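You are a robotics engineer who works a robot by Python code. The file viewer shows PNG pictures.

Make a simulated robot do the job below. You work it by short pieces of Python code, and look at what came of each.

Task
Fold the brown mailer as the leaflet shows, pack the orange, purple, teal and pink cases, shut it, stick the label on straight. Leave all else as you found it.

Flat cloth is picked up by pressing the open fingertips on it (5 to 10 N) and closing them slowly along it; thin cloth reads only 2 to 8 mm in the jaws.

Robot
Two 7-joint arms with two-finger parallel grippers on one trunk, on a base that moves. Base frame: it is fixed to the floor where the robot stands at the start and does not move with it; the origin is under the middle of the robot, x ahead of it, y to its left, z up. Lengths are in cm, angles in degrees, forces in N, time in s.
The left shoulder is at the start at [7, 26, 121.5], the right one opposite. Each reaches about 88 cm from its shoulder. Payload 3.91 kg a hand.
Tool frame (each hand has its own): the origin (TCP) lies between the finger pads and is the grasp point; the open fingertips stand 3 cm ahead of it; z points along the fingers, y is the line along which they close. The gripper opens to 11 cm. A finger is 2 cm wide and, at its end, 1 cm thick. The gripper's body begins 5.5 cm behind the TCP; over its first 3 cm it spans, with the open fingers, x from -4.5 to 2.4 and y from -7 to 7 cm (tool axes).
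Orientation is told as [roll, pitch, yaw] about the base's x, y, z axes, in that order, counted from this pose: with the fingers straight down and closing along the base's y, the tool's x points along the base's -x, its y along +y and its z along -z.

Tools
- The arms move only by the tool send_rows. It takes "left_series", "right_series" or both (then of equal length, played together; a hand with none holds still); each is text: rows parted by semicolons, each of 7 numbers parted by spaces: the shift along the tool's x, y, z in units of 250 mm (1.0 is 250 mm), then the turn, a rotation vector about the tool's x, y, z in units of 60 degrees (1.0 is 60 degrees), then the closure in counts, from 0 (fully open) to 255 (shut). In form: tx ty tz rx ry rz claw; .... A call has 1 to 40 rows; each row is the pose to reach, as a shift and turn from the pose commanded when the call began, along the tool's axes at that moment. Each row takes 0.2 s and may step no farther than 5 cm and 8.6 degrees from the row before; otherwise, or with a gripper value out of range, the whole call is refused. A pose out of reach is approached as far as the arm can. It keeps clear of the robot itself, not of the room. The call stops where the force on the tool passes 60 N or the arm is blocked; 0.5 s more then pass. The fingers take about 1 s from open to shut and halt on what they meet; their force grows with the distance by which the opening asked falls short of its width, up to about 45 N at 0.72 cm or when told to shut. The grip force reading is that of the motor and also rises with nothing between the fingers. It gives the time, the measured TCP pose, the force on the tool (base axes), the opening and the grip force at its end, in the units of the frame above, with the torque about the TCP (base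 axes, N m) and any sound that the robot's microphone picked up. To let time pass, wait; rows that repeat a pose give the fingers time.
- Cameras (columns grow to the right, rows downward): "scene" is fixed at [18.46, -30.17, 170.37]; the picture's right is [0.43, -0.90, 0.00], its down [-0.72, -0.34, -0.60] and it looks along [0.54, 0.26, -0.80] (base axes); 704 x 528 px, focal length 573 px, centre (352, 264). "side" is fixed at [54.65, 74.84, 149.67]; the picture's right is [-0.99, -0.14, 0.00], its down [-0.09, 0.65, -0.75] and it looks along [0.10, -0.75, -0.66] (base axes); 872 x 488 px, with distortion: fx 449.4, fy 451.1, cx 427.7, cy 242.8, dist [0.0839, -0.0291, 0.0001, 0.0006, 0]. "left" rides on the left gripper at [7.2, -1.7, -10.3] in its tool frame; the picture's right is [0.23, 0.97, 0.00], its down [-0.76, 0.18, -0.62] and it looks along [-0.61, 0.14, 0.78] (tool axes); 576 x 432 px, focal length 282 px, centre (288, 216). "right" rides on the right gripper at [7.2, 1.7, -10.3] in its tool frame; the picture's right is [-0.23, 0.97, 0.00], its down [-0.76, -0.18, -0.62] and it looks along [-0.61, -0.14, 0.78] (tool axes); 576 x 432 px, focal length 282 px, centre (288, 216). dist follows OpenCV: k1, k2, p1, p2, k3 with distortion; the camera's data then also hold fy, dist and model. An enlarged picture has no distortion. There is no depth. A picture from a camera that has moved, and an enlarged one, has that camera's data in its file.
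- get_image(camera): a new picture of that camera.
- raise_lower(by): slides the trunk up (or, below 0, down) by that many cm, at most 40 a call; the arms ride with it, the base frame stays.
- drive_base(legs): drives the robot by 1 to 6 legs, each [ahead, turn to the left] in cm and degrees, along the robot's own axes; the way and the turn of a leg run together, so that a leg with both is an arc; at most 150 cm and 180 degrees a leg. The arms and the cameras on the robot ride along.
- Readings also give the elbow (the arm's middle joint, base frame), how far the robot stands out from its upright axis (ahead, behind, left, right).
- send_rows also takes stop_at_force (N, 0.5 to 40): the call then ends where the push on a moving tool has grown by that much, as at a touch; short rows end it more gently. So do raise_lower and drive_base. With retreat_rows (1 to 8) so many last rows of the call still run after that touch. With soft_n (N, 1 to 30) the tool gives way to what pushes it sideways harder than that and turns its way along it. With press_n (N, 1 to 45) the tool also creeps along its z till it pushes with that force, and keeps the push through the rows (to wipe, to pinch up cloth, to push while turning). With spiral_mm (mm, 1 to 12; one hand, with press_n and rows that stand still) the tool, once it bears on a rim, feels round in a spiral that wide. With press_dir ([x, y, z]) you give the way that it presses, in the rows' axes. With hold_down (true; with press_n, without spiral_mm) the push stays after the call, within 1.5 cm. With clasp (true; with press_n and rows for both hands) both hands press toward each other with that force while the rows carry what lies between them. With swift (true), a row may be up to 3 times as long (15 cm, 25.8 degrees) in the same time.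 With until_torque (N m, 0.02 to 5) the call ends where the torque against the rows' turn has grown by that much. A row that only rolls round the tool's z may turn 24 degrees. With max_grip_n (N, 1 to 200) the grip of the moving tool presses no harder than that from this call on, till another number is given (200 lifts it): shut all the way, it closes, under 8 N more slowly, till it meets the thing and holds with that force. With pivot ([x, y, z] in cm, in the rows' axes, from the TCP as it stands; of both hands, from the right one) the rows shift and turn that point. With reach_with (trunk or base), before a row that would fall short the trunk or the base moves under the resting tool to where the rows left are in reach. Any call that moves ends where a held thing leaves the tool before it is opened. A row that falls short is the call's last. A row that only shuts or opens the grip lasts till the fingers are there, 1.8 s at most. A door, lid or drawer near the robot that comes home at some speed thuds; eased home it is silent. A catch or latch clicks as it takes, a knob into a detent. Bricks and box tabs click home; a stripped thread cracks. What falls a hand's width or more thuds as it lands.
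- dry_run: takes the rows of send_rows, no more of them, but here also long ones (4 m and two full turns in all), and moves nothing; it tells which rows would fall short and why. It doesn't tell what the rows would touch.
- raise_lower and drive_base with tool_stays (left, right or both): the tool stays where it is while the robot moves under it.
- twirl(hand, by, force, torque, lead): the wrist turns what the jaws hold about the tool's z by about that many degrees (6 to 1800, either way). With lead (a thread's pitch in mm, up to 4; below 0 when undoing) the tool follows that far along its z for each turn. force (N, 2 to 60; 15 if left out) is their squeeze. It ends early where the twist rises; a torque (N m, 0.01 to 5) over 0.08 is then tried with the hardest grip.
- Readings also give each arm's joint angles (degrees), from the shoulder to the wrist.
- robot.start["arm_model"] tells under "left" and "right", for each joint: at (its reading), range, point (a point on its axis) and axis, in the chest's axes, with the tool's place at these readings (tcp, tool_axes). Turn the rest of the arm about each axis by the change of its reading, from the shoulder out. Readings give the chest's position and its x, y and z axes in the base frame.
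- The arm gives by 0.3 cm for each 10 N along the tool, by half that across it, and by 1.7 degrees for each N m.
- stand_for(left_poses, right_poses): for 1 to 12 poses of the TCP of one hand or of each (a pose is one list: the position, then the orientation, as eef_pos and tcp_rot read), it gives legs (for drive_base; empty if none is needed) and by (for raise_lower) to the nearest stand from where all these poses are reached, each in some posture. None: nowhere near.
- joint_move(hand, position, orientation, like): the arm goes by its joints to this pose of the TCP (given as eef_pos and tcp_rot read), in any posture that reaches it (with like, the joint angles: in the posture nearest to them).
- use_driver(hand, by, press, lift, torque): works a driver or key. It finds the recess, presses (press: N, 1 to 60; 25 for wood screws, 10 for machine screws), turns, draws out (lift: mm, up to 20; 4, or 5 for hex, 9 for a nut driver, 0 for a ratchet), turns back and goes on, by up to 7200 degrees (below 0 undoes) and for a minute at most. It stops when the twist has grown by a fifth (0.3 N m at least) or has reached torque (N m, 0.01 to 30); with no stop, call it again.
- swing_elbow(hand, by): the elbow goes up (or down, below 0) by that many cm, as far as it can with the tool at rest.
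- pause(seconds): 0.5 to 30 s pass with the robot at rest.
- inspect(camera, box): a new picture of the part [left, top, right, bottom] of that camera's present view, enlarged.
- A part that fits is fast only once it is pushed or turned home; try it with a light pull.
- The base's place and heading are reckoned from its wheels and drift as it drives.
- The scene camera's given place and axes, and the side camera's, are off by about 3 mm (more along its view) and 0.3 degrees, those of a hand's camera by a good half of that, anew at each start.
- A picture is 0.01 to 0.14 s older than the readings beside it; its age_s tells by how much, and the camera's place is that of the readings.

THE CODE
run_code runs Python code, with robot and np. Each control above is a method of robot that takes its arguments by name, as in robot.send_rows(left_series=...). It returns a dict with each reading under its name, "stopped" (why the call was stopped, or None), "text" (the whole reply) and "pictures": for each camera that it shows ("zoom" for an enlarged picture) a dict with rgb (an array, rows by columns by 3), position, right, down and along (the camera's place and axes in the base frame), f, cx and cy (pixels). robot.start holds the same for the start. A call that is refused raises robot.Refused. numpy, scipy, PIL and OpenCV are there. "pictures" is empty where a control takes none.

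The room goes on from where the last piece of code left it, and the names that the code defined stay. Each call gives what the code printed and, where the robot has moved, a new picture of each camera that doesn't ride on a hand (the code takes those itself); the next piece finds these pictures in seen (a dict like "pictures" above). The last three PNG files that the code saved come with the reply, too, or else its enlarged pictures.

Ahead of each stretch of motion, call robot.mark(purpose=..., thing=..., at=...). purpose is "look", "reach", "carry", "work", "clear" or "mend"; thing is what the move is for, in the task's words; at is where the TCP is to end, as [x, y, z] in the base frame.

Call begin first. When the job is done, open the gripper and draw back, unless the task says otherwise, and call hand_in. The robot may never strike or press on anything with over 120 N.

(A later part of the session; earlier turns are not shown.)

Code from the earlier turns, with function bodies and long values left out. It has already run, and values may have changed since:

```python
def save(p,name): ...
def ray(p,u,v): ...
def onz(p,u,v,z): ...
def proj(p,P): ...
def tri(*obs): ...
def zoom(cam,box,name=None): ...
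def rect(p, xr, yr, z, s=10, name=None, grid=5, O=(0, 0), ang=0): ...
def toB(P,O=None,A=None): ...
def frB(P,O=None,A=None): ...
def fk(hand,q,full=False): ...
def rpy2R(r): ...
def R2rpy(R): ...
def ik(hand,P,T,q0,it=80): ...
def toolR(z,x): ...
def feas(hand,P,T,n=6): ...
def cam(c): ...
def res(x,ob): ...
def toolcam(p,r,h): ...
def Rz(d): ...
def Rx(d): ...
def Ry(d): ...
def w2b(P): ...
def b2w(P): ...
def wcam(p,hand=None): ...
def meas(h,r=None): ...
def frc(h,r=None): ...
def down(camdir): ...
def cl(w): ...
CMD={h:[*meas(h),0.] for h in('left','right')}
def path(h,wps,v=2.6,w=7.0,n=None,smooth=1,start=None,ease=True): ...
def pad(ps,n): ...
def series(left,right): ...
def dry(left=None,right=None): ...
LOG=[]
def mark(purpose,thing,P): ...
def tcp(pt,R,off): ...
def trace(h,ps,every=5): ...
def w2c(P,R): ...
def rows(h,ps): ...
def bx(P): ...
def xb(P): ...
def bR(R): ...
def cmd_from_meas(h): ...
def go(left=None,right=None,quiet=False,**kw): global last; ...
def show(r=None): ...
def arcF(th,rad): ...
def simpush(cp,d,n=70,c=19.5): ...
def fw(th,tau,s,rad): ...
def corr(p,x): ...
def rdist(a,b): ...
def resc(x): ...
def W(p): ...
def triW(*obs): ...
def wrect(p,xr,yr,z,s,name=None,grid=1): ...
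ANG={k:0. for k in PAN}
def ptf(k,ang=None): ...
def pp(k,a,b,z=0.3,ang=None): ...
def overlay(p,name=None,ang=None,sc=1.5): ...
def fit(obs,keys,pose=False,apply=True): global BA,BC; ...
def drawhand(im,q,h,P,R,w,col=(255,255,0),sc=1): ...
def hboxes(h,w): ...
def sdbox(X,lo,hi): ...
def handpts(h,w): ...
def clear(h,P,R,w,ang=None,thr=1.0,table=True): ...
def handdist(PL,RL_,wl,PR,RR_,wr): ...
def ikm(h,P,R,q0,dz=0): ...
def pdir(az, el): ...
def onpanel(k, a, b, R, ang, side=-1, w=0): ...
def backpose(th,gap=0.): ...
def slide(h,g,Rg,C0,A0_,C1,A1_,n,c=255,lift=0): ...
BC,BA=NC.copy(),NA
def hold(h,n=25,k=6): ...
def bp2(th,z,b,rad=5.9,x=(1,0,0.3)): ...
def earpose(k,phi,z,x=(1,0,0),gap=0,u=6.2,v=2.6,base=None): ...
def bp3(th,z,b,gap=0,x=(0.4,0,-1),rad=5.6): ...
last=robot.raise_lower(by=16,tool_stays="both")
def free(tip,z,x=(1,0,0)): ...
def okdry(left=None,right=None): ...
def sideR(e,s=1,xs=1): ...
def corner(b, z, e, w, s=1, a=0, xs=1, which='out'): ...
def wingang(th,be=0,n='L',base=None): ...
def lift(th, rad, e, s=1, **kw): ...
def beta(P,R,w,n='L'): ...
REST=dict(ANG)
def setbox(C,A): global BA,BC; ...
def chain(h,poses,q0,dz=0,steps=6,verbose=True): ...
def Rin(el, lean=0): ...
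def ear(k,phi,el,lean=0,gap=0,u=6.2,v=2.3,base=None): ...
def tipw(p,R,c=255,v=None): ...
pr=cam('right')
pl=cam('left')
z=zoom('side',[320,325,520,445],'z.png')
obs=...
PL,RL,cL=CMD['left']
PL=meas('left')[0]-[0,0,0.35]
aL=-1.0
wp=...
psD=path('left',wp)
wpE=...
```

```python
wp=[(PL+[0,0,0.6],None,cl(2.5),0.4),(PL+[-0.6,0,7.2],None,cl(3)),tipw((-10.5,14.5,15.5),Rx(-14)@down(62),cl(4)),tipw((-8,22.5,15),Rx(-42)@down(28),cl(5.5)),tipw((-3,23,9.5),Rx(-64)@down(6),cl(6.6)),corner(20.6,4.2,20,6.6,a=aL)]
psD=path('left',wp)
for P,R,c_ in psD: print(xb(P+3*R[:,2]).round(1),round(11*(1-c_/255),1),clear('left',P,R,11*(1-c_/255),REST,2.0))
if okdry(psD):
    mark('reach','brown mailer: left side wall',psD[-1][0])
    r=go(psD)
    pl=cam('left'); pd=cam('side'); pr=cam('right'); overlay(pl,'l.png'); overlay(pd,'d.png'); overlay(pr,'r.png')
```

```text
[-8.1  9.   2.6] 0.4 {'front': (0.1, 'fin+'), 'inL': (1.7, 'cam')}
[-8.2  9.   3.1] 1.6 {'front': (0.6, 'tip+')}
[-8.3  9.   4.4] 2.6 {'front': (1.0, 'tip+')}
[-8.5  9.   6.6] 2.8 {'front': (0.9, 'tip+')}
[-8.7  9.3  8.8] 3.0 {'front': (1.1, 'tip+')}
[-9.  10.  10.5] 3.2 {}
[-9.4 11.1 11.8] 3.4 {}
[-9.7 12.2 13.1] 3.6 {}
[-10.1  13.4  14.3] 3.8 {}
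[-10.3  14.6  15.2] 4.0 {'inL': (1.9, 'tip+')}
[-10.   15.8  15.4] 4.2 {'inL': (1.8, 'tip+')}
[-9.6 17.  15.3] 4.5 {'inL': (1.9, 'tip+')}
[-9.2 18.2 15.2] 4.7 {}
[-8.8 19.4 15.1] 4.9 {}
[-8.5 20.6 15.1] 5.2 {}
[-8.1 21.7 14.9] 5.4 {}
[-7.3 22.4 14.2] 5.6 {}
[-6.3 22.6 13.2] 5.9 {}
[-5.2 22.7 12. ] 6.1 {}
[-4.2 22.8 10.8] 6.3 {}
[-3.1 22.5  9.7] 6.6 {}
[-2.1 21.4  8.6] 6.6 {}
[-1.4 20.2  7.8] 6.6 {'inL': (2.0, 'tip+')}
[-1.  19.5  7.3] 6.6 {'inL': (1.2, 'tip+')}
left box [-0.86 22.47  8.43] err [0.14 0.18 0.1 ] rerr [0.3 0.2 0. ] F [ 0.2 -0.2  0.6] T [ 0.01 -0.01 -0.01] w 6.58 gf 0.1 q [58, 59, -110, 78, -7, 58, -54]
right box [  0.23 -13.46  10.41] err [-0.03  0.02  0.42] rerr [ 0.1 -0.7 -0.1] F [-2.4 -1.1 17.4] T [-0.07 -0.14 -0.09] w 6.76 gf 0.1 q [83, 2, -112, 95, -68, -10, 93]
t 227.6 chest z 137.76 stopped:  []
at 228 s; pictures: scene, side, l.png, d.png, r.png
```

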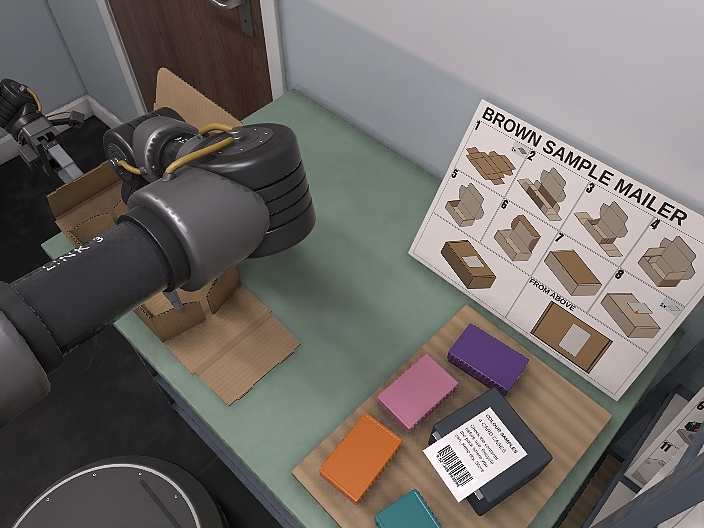

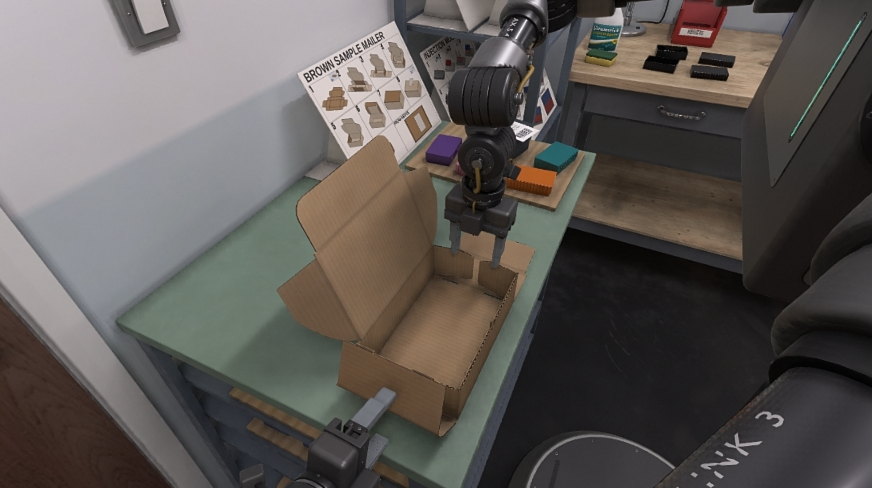

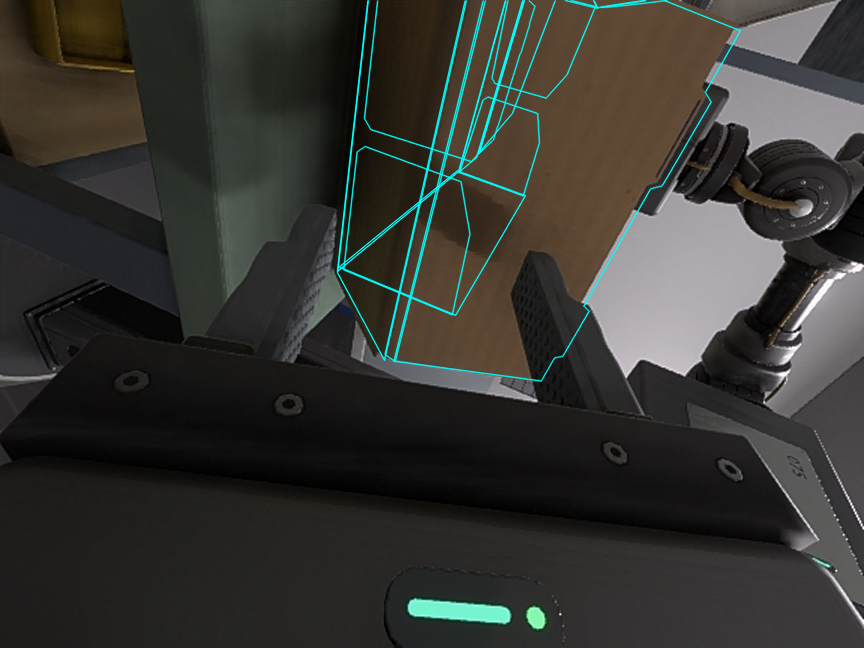

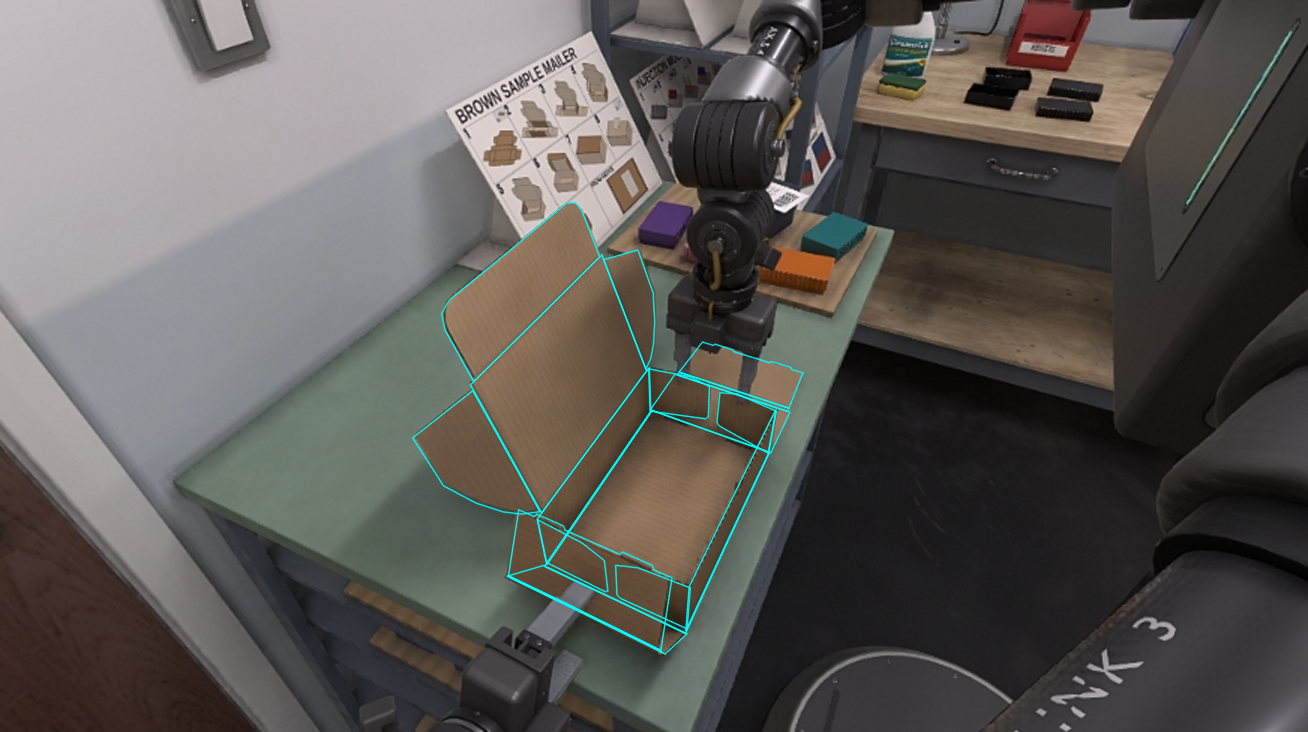

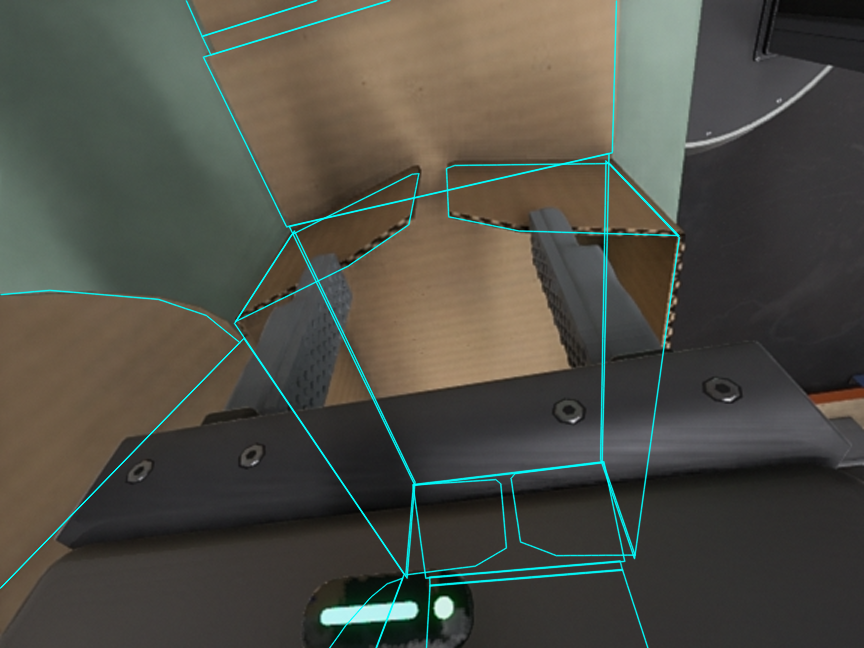

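```python
wpE=[corner(17.2,4.2,20,6.6,a=aL),corner(14.9,4.9,24,6.7,a=aL),corner(13.1,5,33,6.8,a=aL),corner(13.05,5,55,6.8,a=aL),corner(13.05,5,75,6.3,a=aL)]
psE=path('left',wpE,v=1.6,w=6)
print(len(psE))
if okdry(psE):
    mark('work','brown mailer: left side wall',psE[-1][0])
    r=go(psE,stop_at_force=9)
    pl=cam('left'); pd=cam('side'); an=wingang(90,100); overlay(pl,'l.png',an); z=zoom('side',[320,290,520,445]); overlay(z,'z.png',an,1.3)
```

```text
15
left box [-0.83 10.83  8.78] err [0.17 0.05 0.07] rerr [ 0.1  0.2 -0.2] F [-0.   0.4  2.1] T [-0.08 -0.01 -0.06] w 6.34 gf 0.6 q [84, 39, -120, 111, -45, -10, -25]
right box [  0.23 -13.5   10.4 ] err [-0.03 -0.02  0.41] rerr [ 0.1 -0.6  0. ] F [-2.7 -1.1 17.5] T [-0.09 -0.14  0.01] w 6.75 gf 0.0 q [83, 2, -112, 95, -68, -9, 93]
t 233.2 chest z 137.73 stopped:  []
at 233 s; pictures: scene, side, l.png, z.png
```

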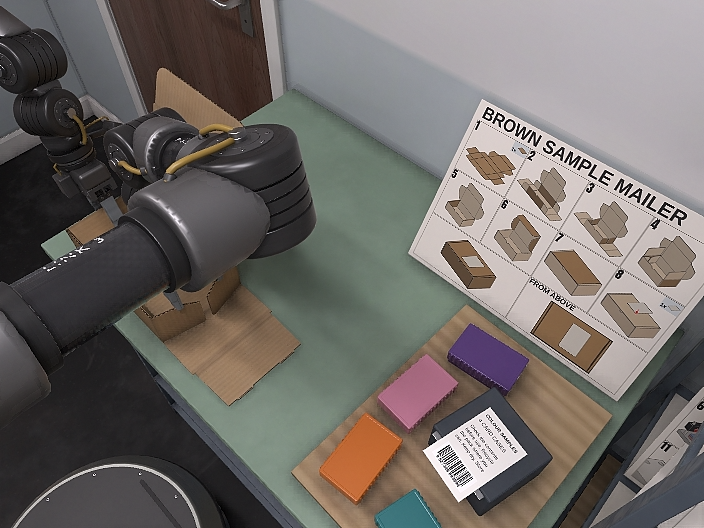

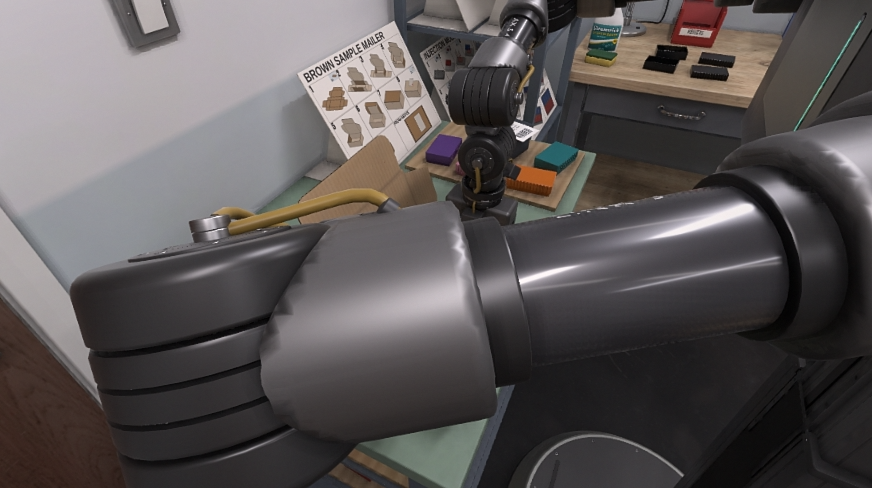

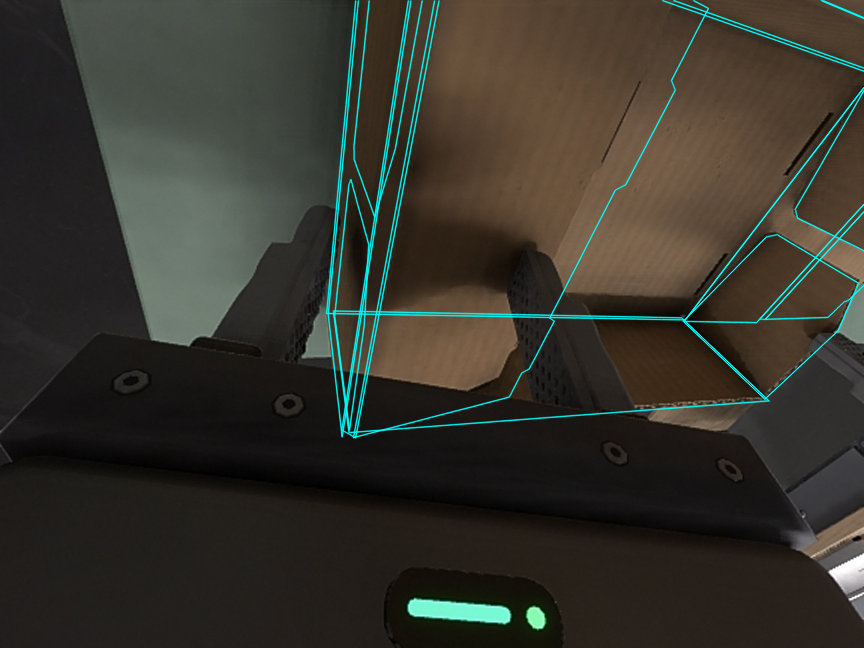

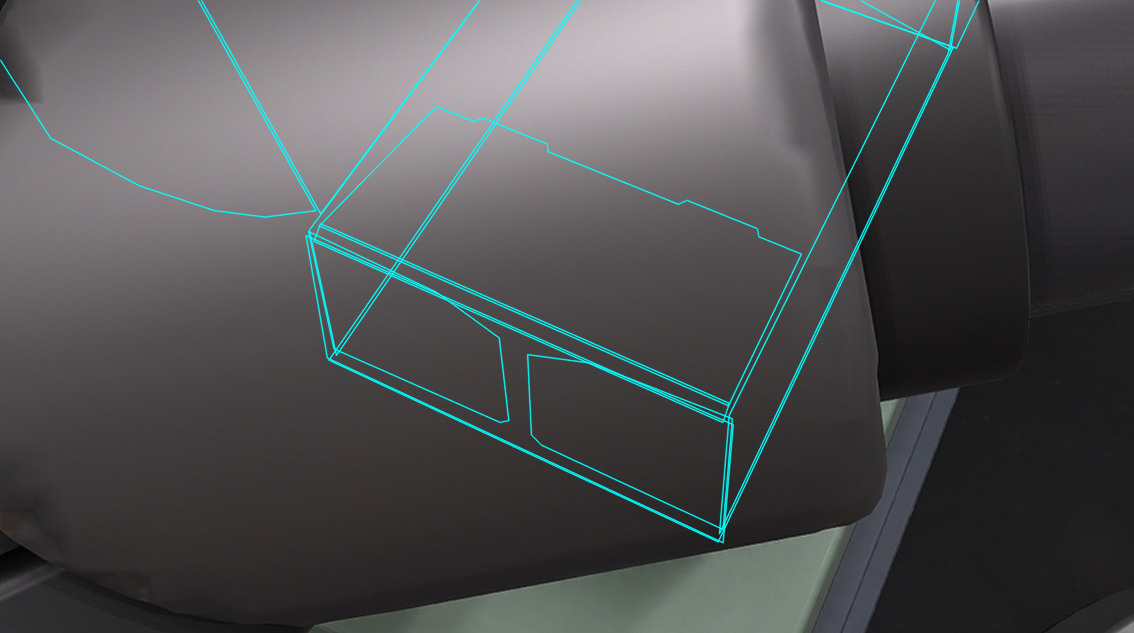

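```python
wpF=[corner(13.0,4.9,90,5.6,a=aL),corner(13,3.7,90,4.5,a=aL),corner(13,2.6,90,3,a=aL),corner(13,2.1,90,1.6,a=aL)]
psF=path('left',wpF,v=0.6,w=6)
print(len(psF))
if okdry(psF):
    mark('work','brown mailer: left inner wall',psF[-1][0])
    r=go(psF,stop_at_force=10)
    pl=cam('left'); an=wingang(90,172); overlay(pl,'l.png',an); z=zoom('scene',[20,150,180,270],'z.png')
```

```text
11
left box [-0.76 12.19  5.02] err [ 0.24 -0.01 -0.08] rerr [-0.1  0.3  0. ] F [ 1.  -2.5  0.5] T [-0.04  0.02  0.  ] w 1.49 gf 0.4 q [84, 28, -125, 106, -54, -15, -16]
right box [  0.24 -13.47  10.4 ] err [-0.02  0.01  0.41] rerr [-0.  -0.6 -0.1] F [-2.5 -1.3 16.2] T [-0.09 -0.14 -0.05] w 6.75 gf 0.1 q [84, 2, -112, 96, -69, -9, 94]
t 235.8 chest z 137.29 stopped:  []
at 236 s; pictures: scene, side, l.png, z.png
```

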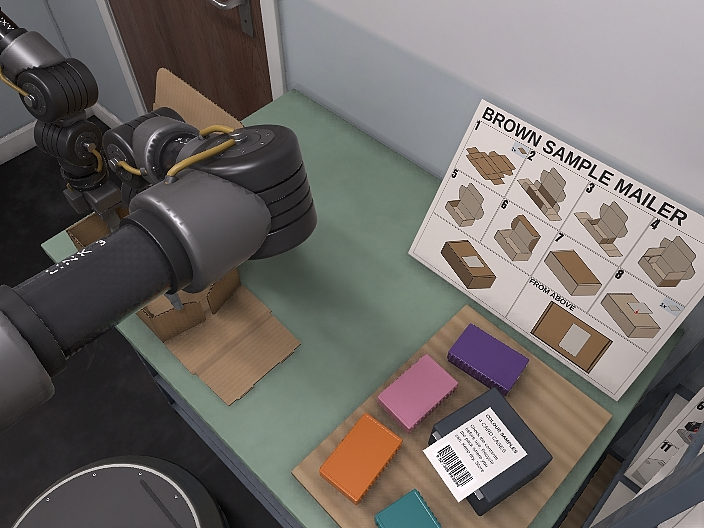

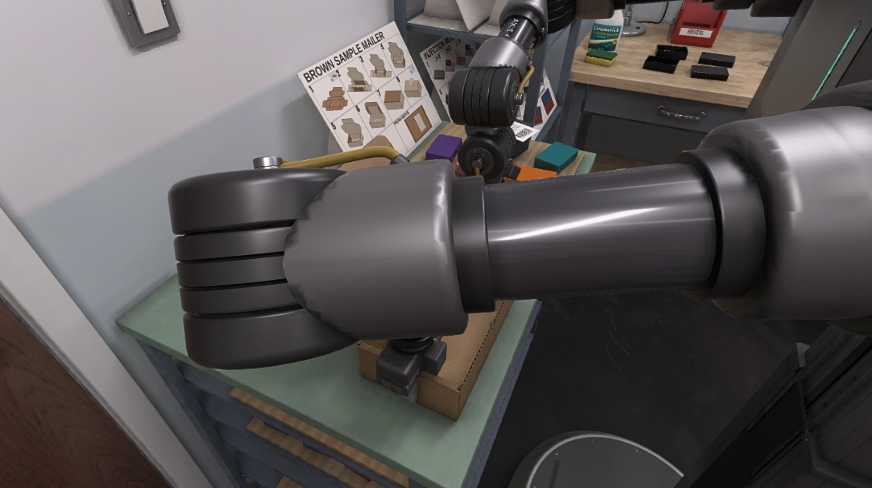

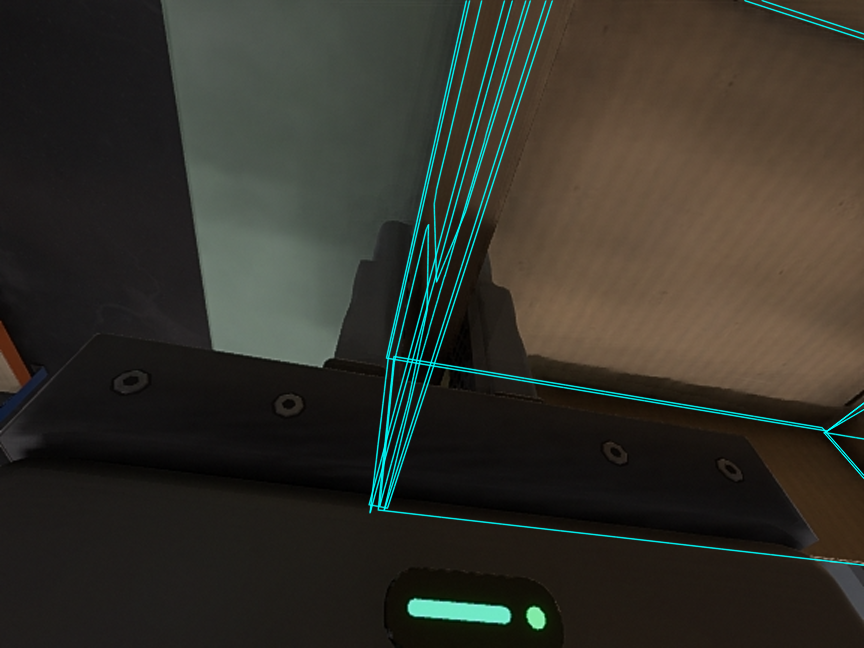

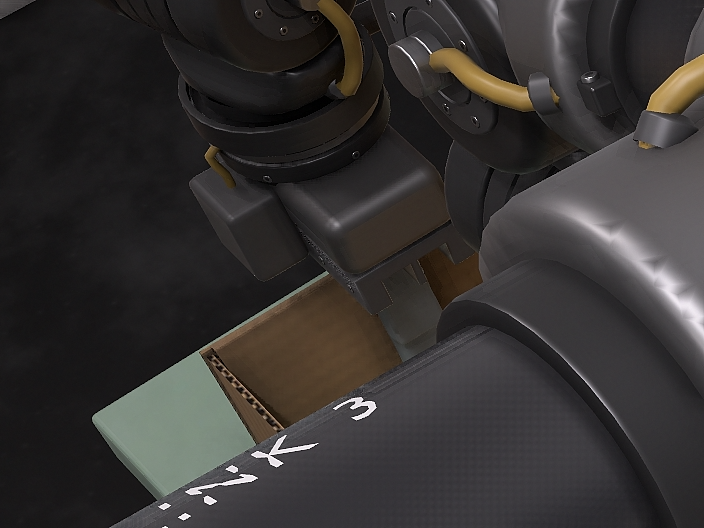

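```python
R=CMD['left'][1]
psG=path('left',[(bx((aL,12.5,5.05)),R,cl(0.55))],n=4,ease=False); psG=pad(psG,6)
r=go(psG)
print(r['text'][-400:])
pl=cam('left'); an=wingang(90,180); overlay(pl,'l.png',an)
```

```text
left box [-0.76 12.39  5.03] err [ 0.24 -0.12 -0.02] rerr [0.2 0.3 0. ] F [ 0.3 -4.7  0. ] T [ 0.15  0.05 -0.01] w 0.86 gf 21.4 q [84, 28, -126, 106, -54, -15, -16]
   mean F [ 0.4  -5.08  0.13]
right box [  0.22 -13.43  10.38] err [-0.04  0.05  0.39] rerr [ 0.2 -0.6 -0.1] F [-1.4 -0.3 15.1] T [-0.04 -0.14 -0.02] w 6.77 gf 0.1 q [84, 2, -112, 96, -69, -9, 94]
   mean F [-2.05  0.16 14.72]
t 237.4 chest z 137.3 stopped:  []
les: [83.5, 1.9, -111.7, 95.5, -68.6, -9.1, 93.8]
right_elbow: [48.29, -5.76, 131.76]
left joints allow a turn about the tool's z of: [160.0, -190.0]
trunk travel left (down, up): [-88.5, 5.5]
robot x, y, heading: [13.23, 31.5, -18.2]
stands out: [53.3, 28.4, 49.6, 32.8]
chest position: [13.28, 31.35, 137.3]
chest axes: [[0.9504, -0.3111, 0.0012], [0.3111, 0.9504, 0.0006], [-0.0014, -0.0002, 1.0]]
at 237 s; pictures: scene, side, l.png
```

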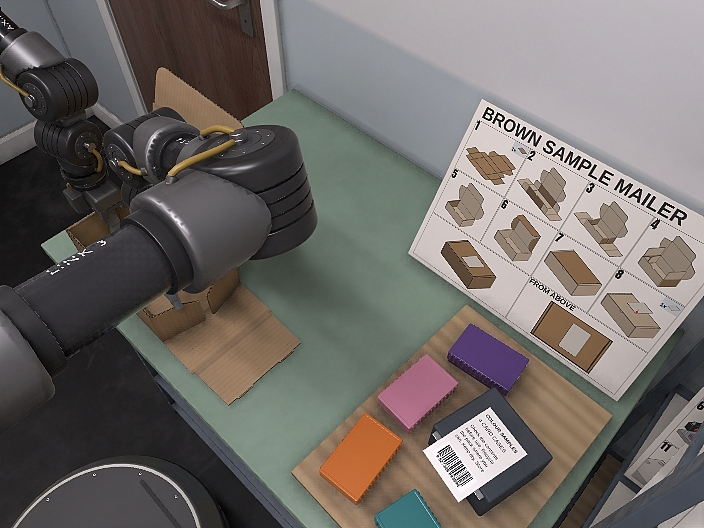

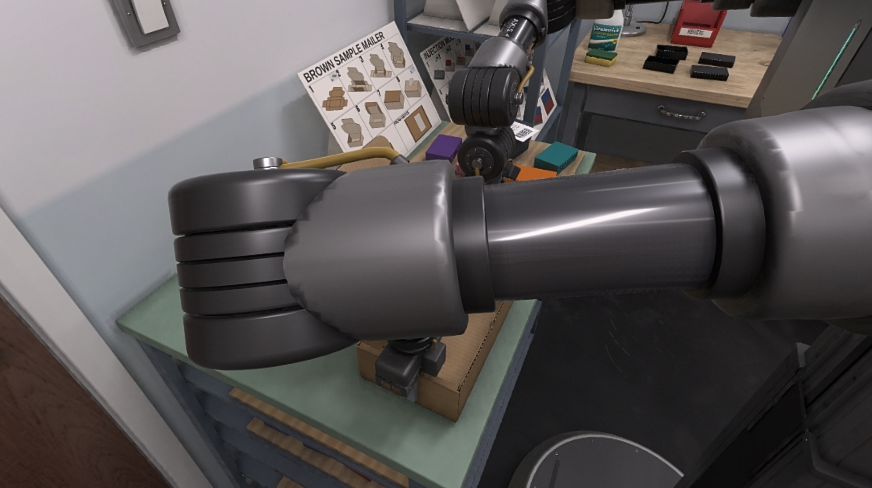

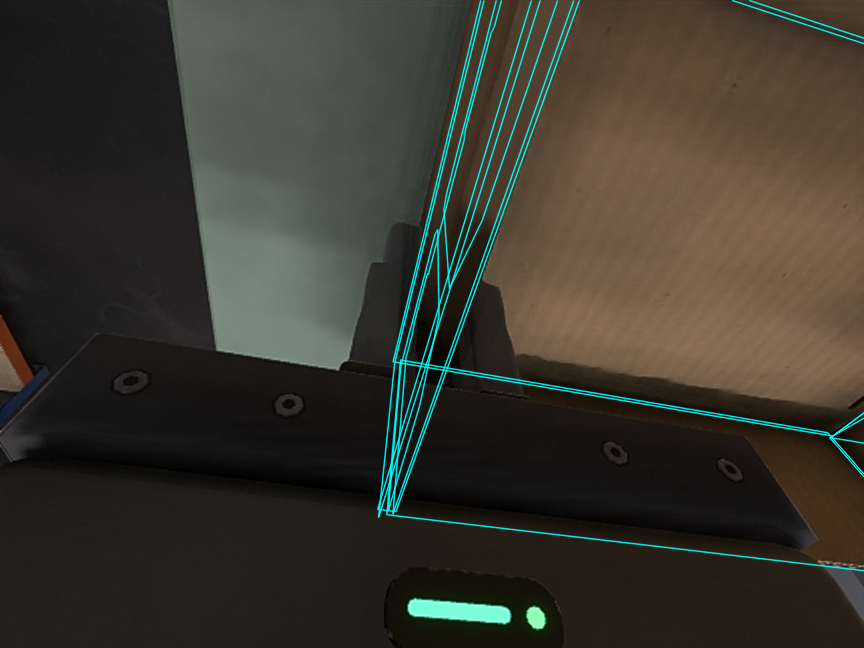

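```python
print(r['text'][:900])
CMD['left'][0]=bx((aL+0.0,12.45,5.05))+0*CMD['left'][0]
P,R,c=CMD['left']
r=go([(P,R,c)]*6,press_n=14)
print([l for l in r['text'].split('\n') if 'sound' in l or 'click' in l or 'heard' in l])
pl=cam('left'); save(pl,'l.png'); z=zoom('scene',[20,170,140,260],'z.png')
```

```text
t: 237.4
left_eef_pos: [61.83, 39.8, 91.08]
left_tcp_rot: [-0.2, -0.3, 161.6]
left_ft_force: [-1.2, -4.6, 0.0]
left_mean force: [-1.19, -4.95, 0.13]
left_torque: [0.16, 0.0, -0.01]
left_gripper_width: 0.86
left_gripper_force: 21.4
left_joint angles: [83.5, 28.5, -125.5, 106.1, -54.0, -15.2, -16.0]
left_elbow: [65.42, 58.55, 131.51]
right_eef_pos: [54.59, 15.0, 96.43]
right_tcp_rot: [-0.6, -0.2, 71.3]
right_ft_force: [-1.4, 0.1, 15.1]
right_mean force: [-1.9, 0.79, 14.72]
right_still pressing with: 16
right_torque: [-0.08, -0.12, -0.02]
right_gripper_width: 6.77
right_gripper_force: 0.1
right_joint angles: [83.5, 1.9, -111.7, 95.5, -68.6, -9.1, 93.8]
right_elbow: [48.29, -5.76, 131.76]
left joints allow a turn about the tool's z of: [160.0, -190.0]
trunk travel left (down, up): [-88.5, 5.5]
robot x, y, heading: [13.23, 31.5, -18.2]
stands out: [53.3, 28.4, 49.6, 32.8]
chest position: [13.
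left box [-0.76 12.4   5.02] err [-0.01 -0.05  0.44] rerr [0.2 0.3 0. ] F [-0.4 -3.2 14.5] T [0.12 0.18 0.06] w 0.86 gf 21.2 q [83, 29, -125, 106, -54, -15, -16]
   mean F [-0.24 -3.69 13.09]
right box [  0.22 -13.45  10.38] err [-0.04  0.03  0.39] rerr [ 0.3 -0.8 -0.1] F [-0.2  0.7 15.4] T [-0.01 -0.09  0.  ] w 6.77 gf 0.1 q [83, 2, -112, 95, -68, -9, 94]
   mean F [-0.44  0.62 15.59]
t 238.8 chest z 137.26 stopped:  []
[]
at 239 s; pictures: scene, side, l.png, z.png
```

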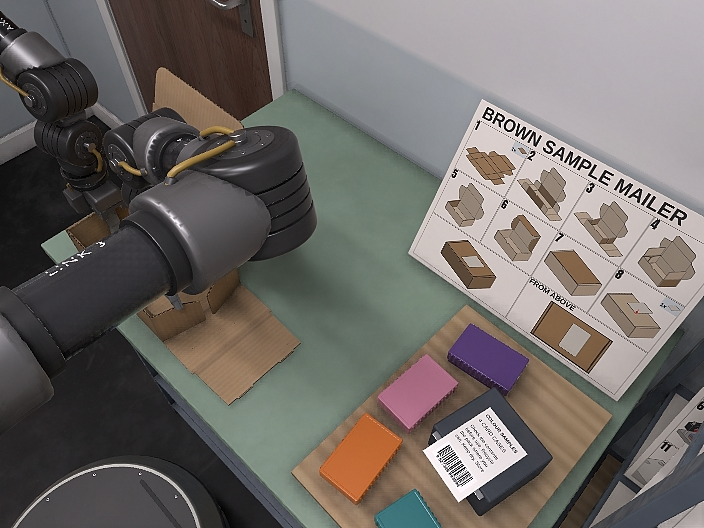

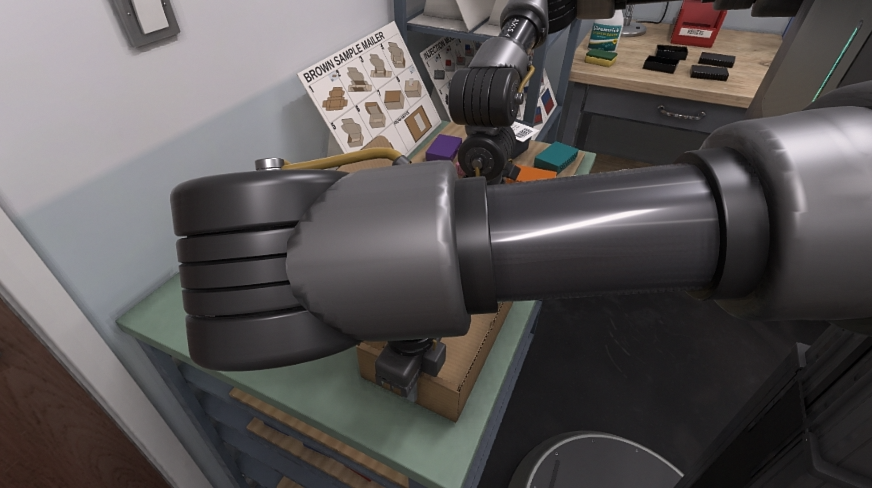

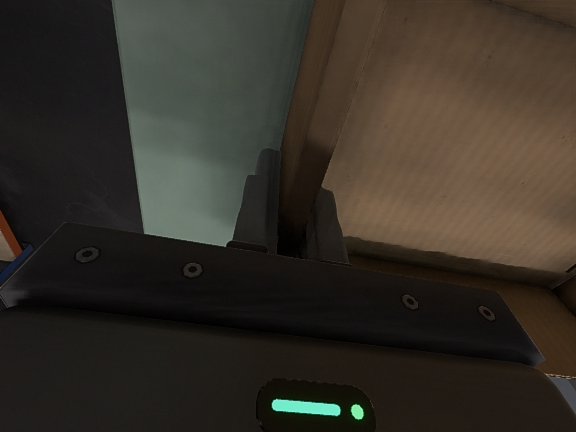

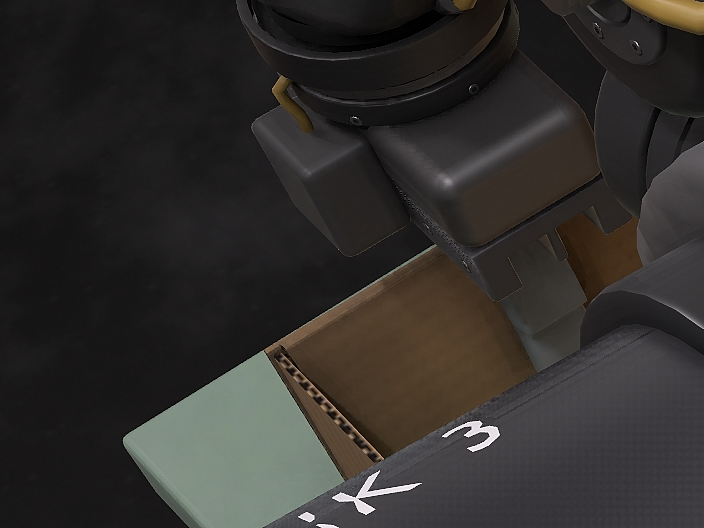

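```python
print([ (i,l) for i,t in enumerate(LOG) for l in t.split('\n') if any(k in l.lower() for k in('sound','click','heard','thud'))])
z1=zoom('left',[230,0,430,150]); im=np.clip(np.asarray(z1['rgb']).astype(float)*1.7,0,255).astype(np.uint8); z1b=dict(z1); z1b['rgb']=im
save(z1b,'z1.png'); overlay(z1b,'z1o.png',wingang(90,180),1.0)
z2=zoom('side',[350,320,490,430],'z2.png')
```

```text
[]
at 239 s; pictures: z1.png, z1o.png, z2.png
```

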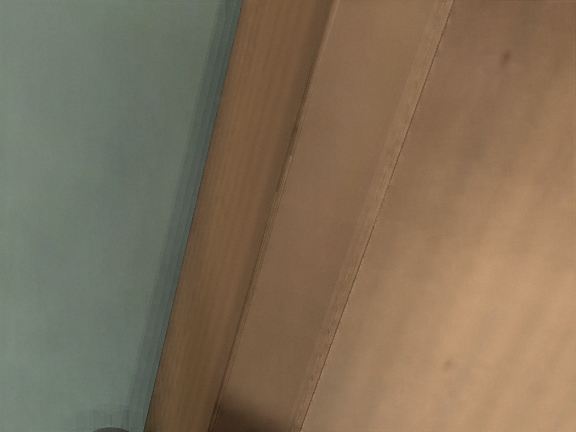

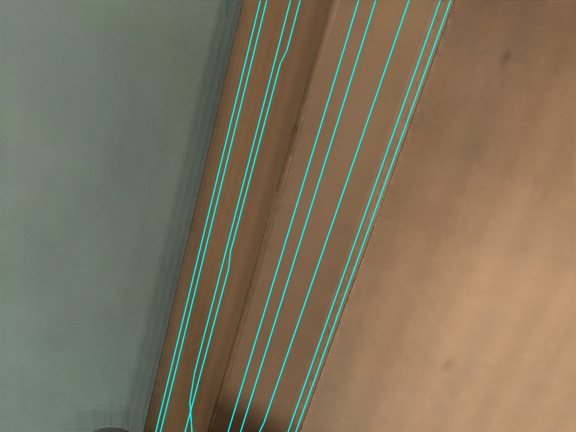

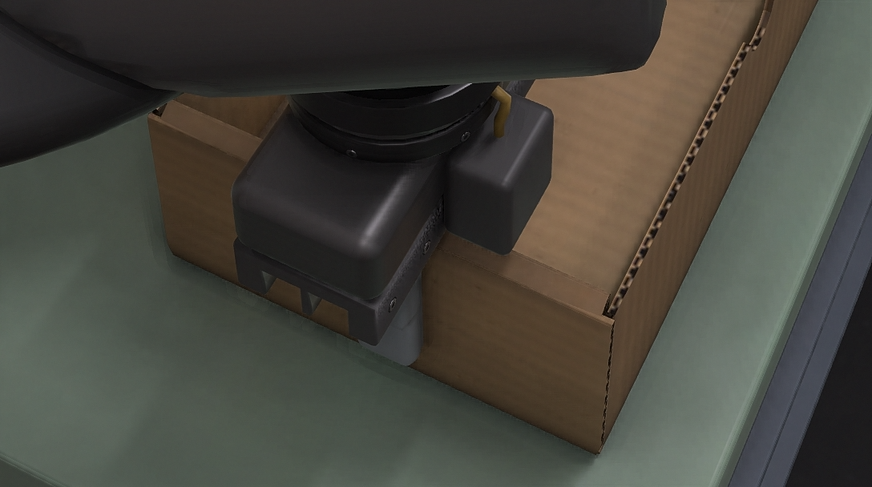

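```python
def rayb(p,u,v):
    o,d=ray(W(p),u,v); return xb(o),Rz(-BA)@d
def linefit(obs):
    # line parallel to box a axis: intersect rays in the (b,z) plane
    A=[];B=[]
    for p,u,v in obs:
        o,d=rayb(p,u,v); n=np.array([-d[2],d[1]]); n/=np.linalg.norm(n); A.append(n);B.append(n@o[1:])
    x=np.linalg.lstsq(np.array(A),np.array(B),rcond=None)[0]; return x.round(2),(np.array(A)@x-B).round(2)
z3=zoom('side',[425,355,465,385],'z3.png')
print('inner',linefit([(z1,453,0),(z1,301,431),(z2,608,291),(z2,175,101)]))
print('outer top',linefit([(z1,335,0),(z1,212,431),(z2,613,320),(z2,150,118)]))
print('outer bottom',linefit([(z1,243,0),(z1,144,431),(z2,598,455),(z2,172,253)]))
```

```text
inner (array([12.57,  9.35]), array([-0.01,  0.01, -0.01,  0.01]))
outer top (array([13.17,  8.89]), array([-0.01,  0.01,  0.04, -0.04]))
outer bottom (array([13.12,  0.72]), array([-0.01,  0.01, -0.04,  0.04]))
at 239 s; pictures: z3.png
```

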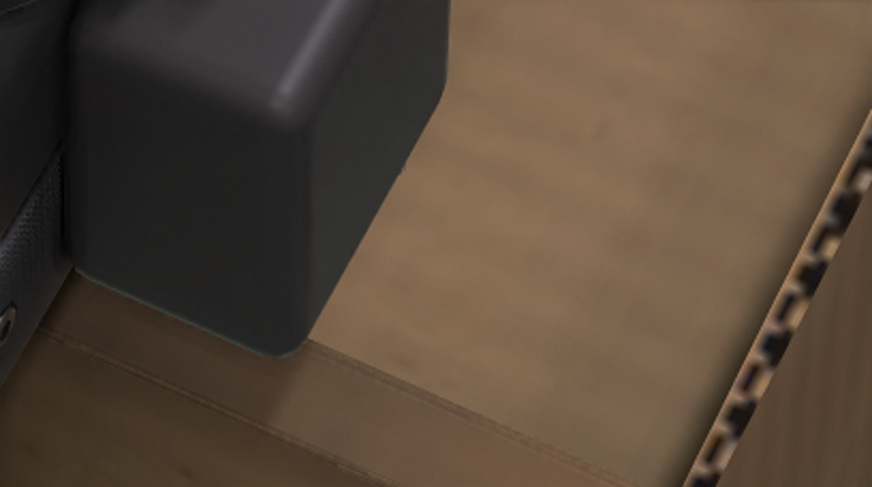

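```python
Rp=Ry(-22)@sideR(90,1)
print(Rp.round(2))
w1=tipw((0.3,12.42,2.0),Ry(-11)@sideR(90,1),cl(1.08)); w2=tipw((1.6,12.42,1.75),Rp,cl(1.08))
psH=path('left',[(CMD['left'][0]+[0,0,0.45],None,cl(1.08),0.3),w1,w2],v=1.0,w=6)
an=wingang(90,180)
for P,R,c_ in psH: print(xb(P+3*R[:,2]).round(2),round(11*(1-c_/255),2),clear('left',P,R,2.5,an,1.0))
if okdry(psH):
    mark('work','brown mailer: left inner wall',psH[-1][0])
    r=go(psH,stop_at_force=20)
    P,R,c=CMD['left']
    r=go([(P,R,c)]*7,press_n=20,press_dir=[float(x) for x in R.T@[0,0,-1.]])
    print(r['text'][:200])
    z1=zoom('left',[230,0,430,150],'z1.png'); z2=zoom('side',[350,320,490,430],'z2.png')
```

```text
[[ 0.93 -0.    0.37]
 [ 0.   -1.   -0.  ]
 [ 0.37  0.   -0.93]]
[-0.76 12.44  1.68] 0.63 {'outL': (0.7, 'fin-'), 'topL': (0.7, 'fin-'), 'inL': (0.9, 'tip+')}
[-0.74 12.44  1.84] 0.85 {'outL': (0.7, 'fin-'), 'topL': (0.7, 'fin-'), 'inL': (0.9, 'tip+')}
[-0.59 12.44  1.97] 1.08 {'efL': (1.0, 'fin-'), 'outL': (0.7, 'fin-'), 'topL': (0.7, 'fin-'), 'inL': (0.9, 'tip+')}
[-0.13 12.43  2.  ] 1.08 {'efL': (1.0, 'fin-'), 'ebL': (1.0, 'tip-'), 'outL': (0.7, 'fin-'), 'topL': (0.7, 'fin-'), 'inL': (0.9, 'tip+')}
[ 0.41 12.42  1.95] 1.08 {'efL': (1.0, 'fin-'), 'ebL': (1.0, 'tip-'), 'outL': (0.7, 'fin-'), 'topL': (0.7, 'fin-'), 'inL': (0.9, 'tip+')}
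[ 0.97 12.42  1.87] 1.08 {'efL': (1.0, 'fin-'), 'ebL': (1.0, 'tip-'), 'outL': (0.7, 'fin-'), 'topL': (0.7, 'fin-'), 'inL': (0.9, 'tip+')}
[ 1.4  12.42  1.8 ] 1.08 {'efL': (1.0, 'fin-'), 'ebL': (1.0, 'tip-'), 'outL': (0.7, 'fin-'), 'topL': (0.7, 'fin-'), 'inL': (0.8, 'body')}
[ 1.6  12.42  1.75] 1.08 {'efL': (1.0, 'fin-'), 'ebL': (1.0, 'fin-'), 'outL': (0.6, 'body'), 'topL': (0.6, 'body'), 'inL': (0.6, 'body')}
left box [ 0.3  12.53  4.56] err [-0.18  0.11  0.03] rerr [-0.1  0.1 -0.6] F [-1.   1.9  3.6] T [-0.18  0.14 -0.14] w 1.16 gf 3.9 q [77, 33, -124, 114, -48, -47, -19]
right box [  0.18 -13.36  10.3 ] err [-0.08  0.12  0.31] rerr [ 0.2 -0.7 -0.2] F [-0.3 -0.2 16.9] T [-0.03 -0.15 -0.08] w 6.83 gf 0.1 q [83, 2, -112, 95, -68, -9, 94]
t 240.8 chest z 137.57 stopped:  []
left box [ 0.19 12.71  3.99] err [-0.14  0.04  0.55] rerr [ 0.   1.1 -0.1] F [-2.8  2.5 19. ] T [-0.01  0.85  0.07] w 1.15 gf 4.2 q [77, 33, -124, 113, -48, -46, -19]
   mean F [-1.72  2.83 14.98]
right box [  0.2  -13.52  10.46] err [-0.06 -0.04  0.47] rerr [ 0.2 -0.6  0. ] F [ 2.  -0.1 14.7] T [-0.01  0.05  0.05] w 6.78 gf 0.1 q [83, 2, -112, 95, -68, -9, 93]
   mean F [ 1.21  0.2  14.75]
t 242.4 chest z 137.55 stopped:  []
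t: 242.4
left_eef_pos: [62.83, 39.81, 90.04]
left_tcp_rot: [0.0, 20.9, 161.5]
left_ft_force: [-1.9, 3.2, 19.0]
left_mean force: [-0.76, 3.22, 14.98]
left_torque: [0.25, 0.81, 0.07]
left_gripper_width:
at 242 s; pictures: scene, side, z1.png, z2.png
```

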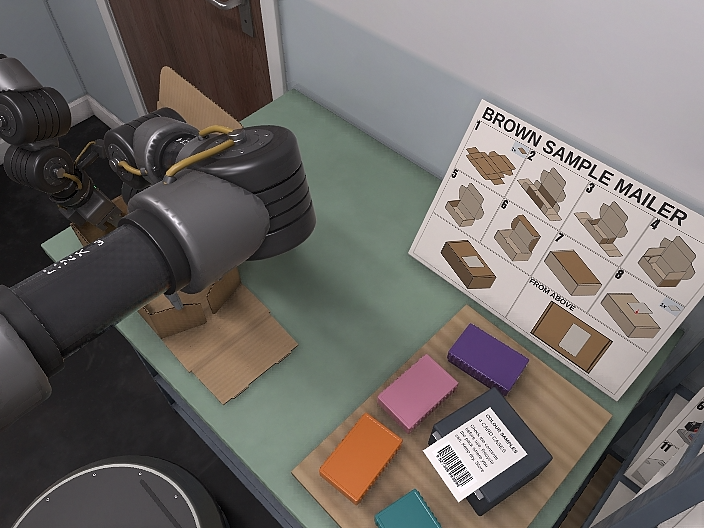

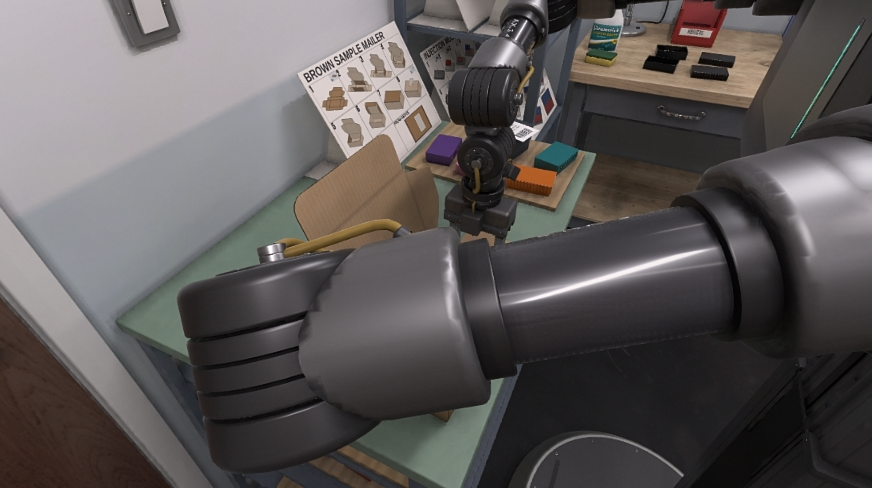

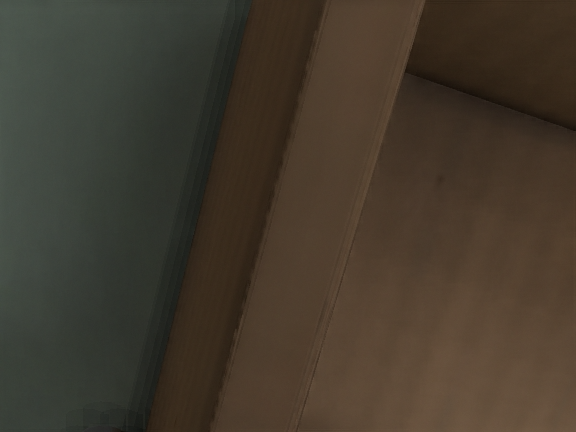

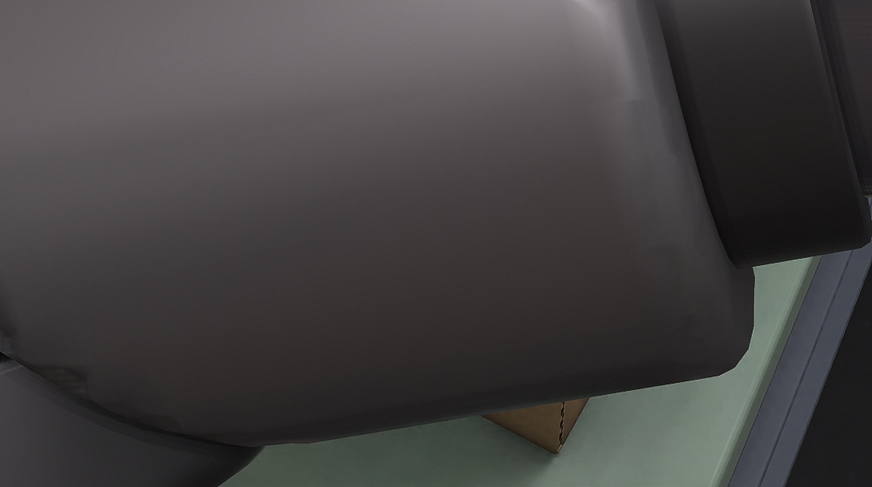

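```python
pr=cam('right'); pl=cam('left'); ps=cam('scene')
an=wingang(90,180); overlay(pr,'r.png',an); overlay(pl,'l.png',an)
zs=zoom('scene',[120,260,320,410],'z.png')
```

```text
at 242 s; pictures: r.png, l.png, z.png
```

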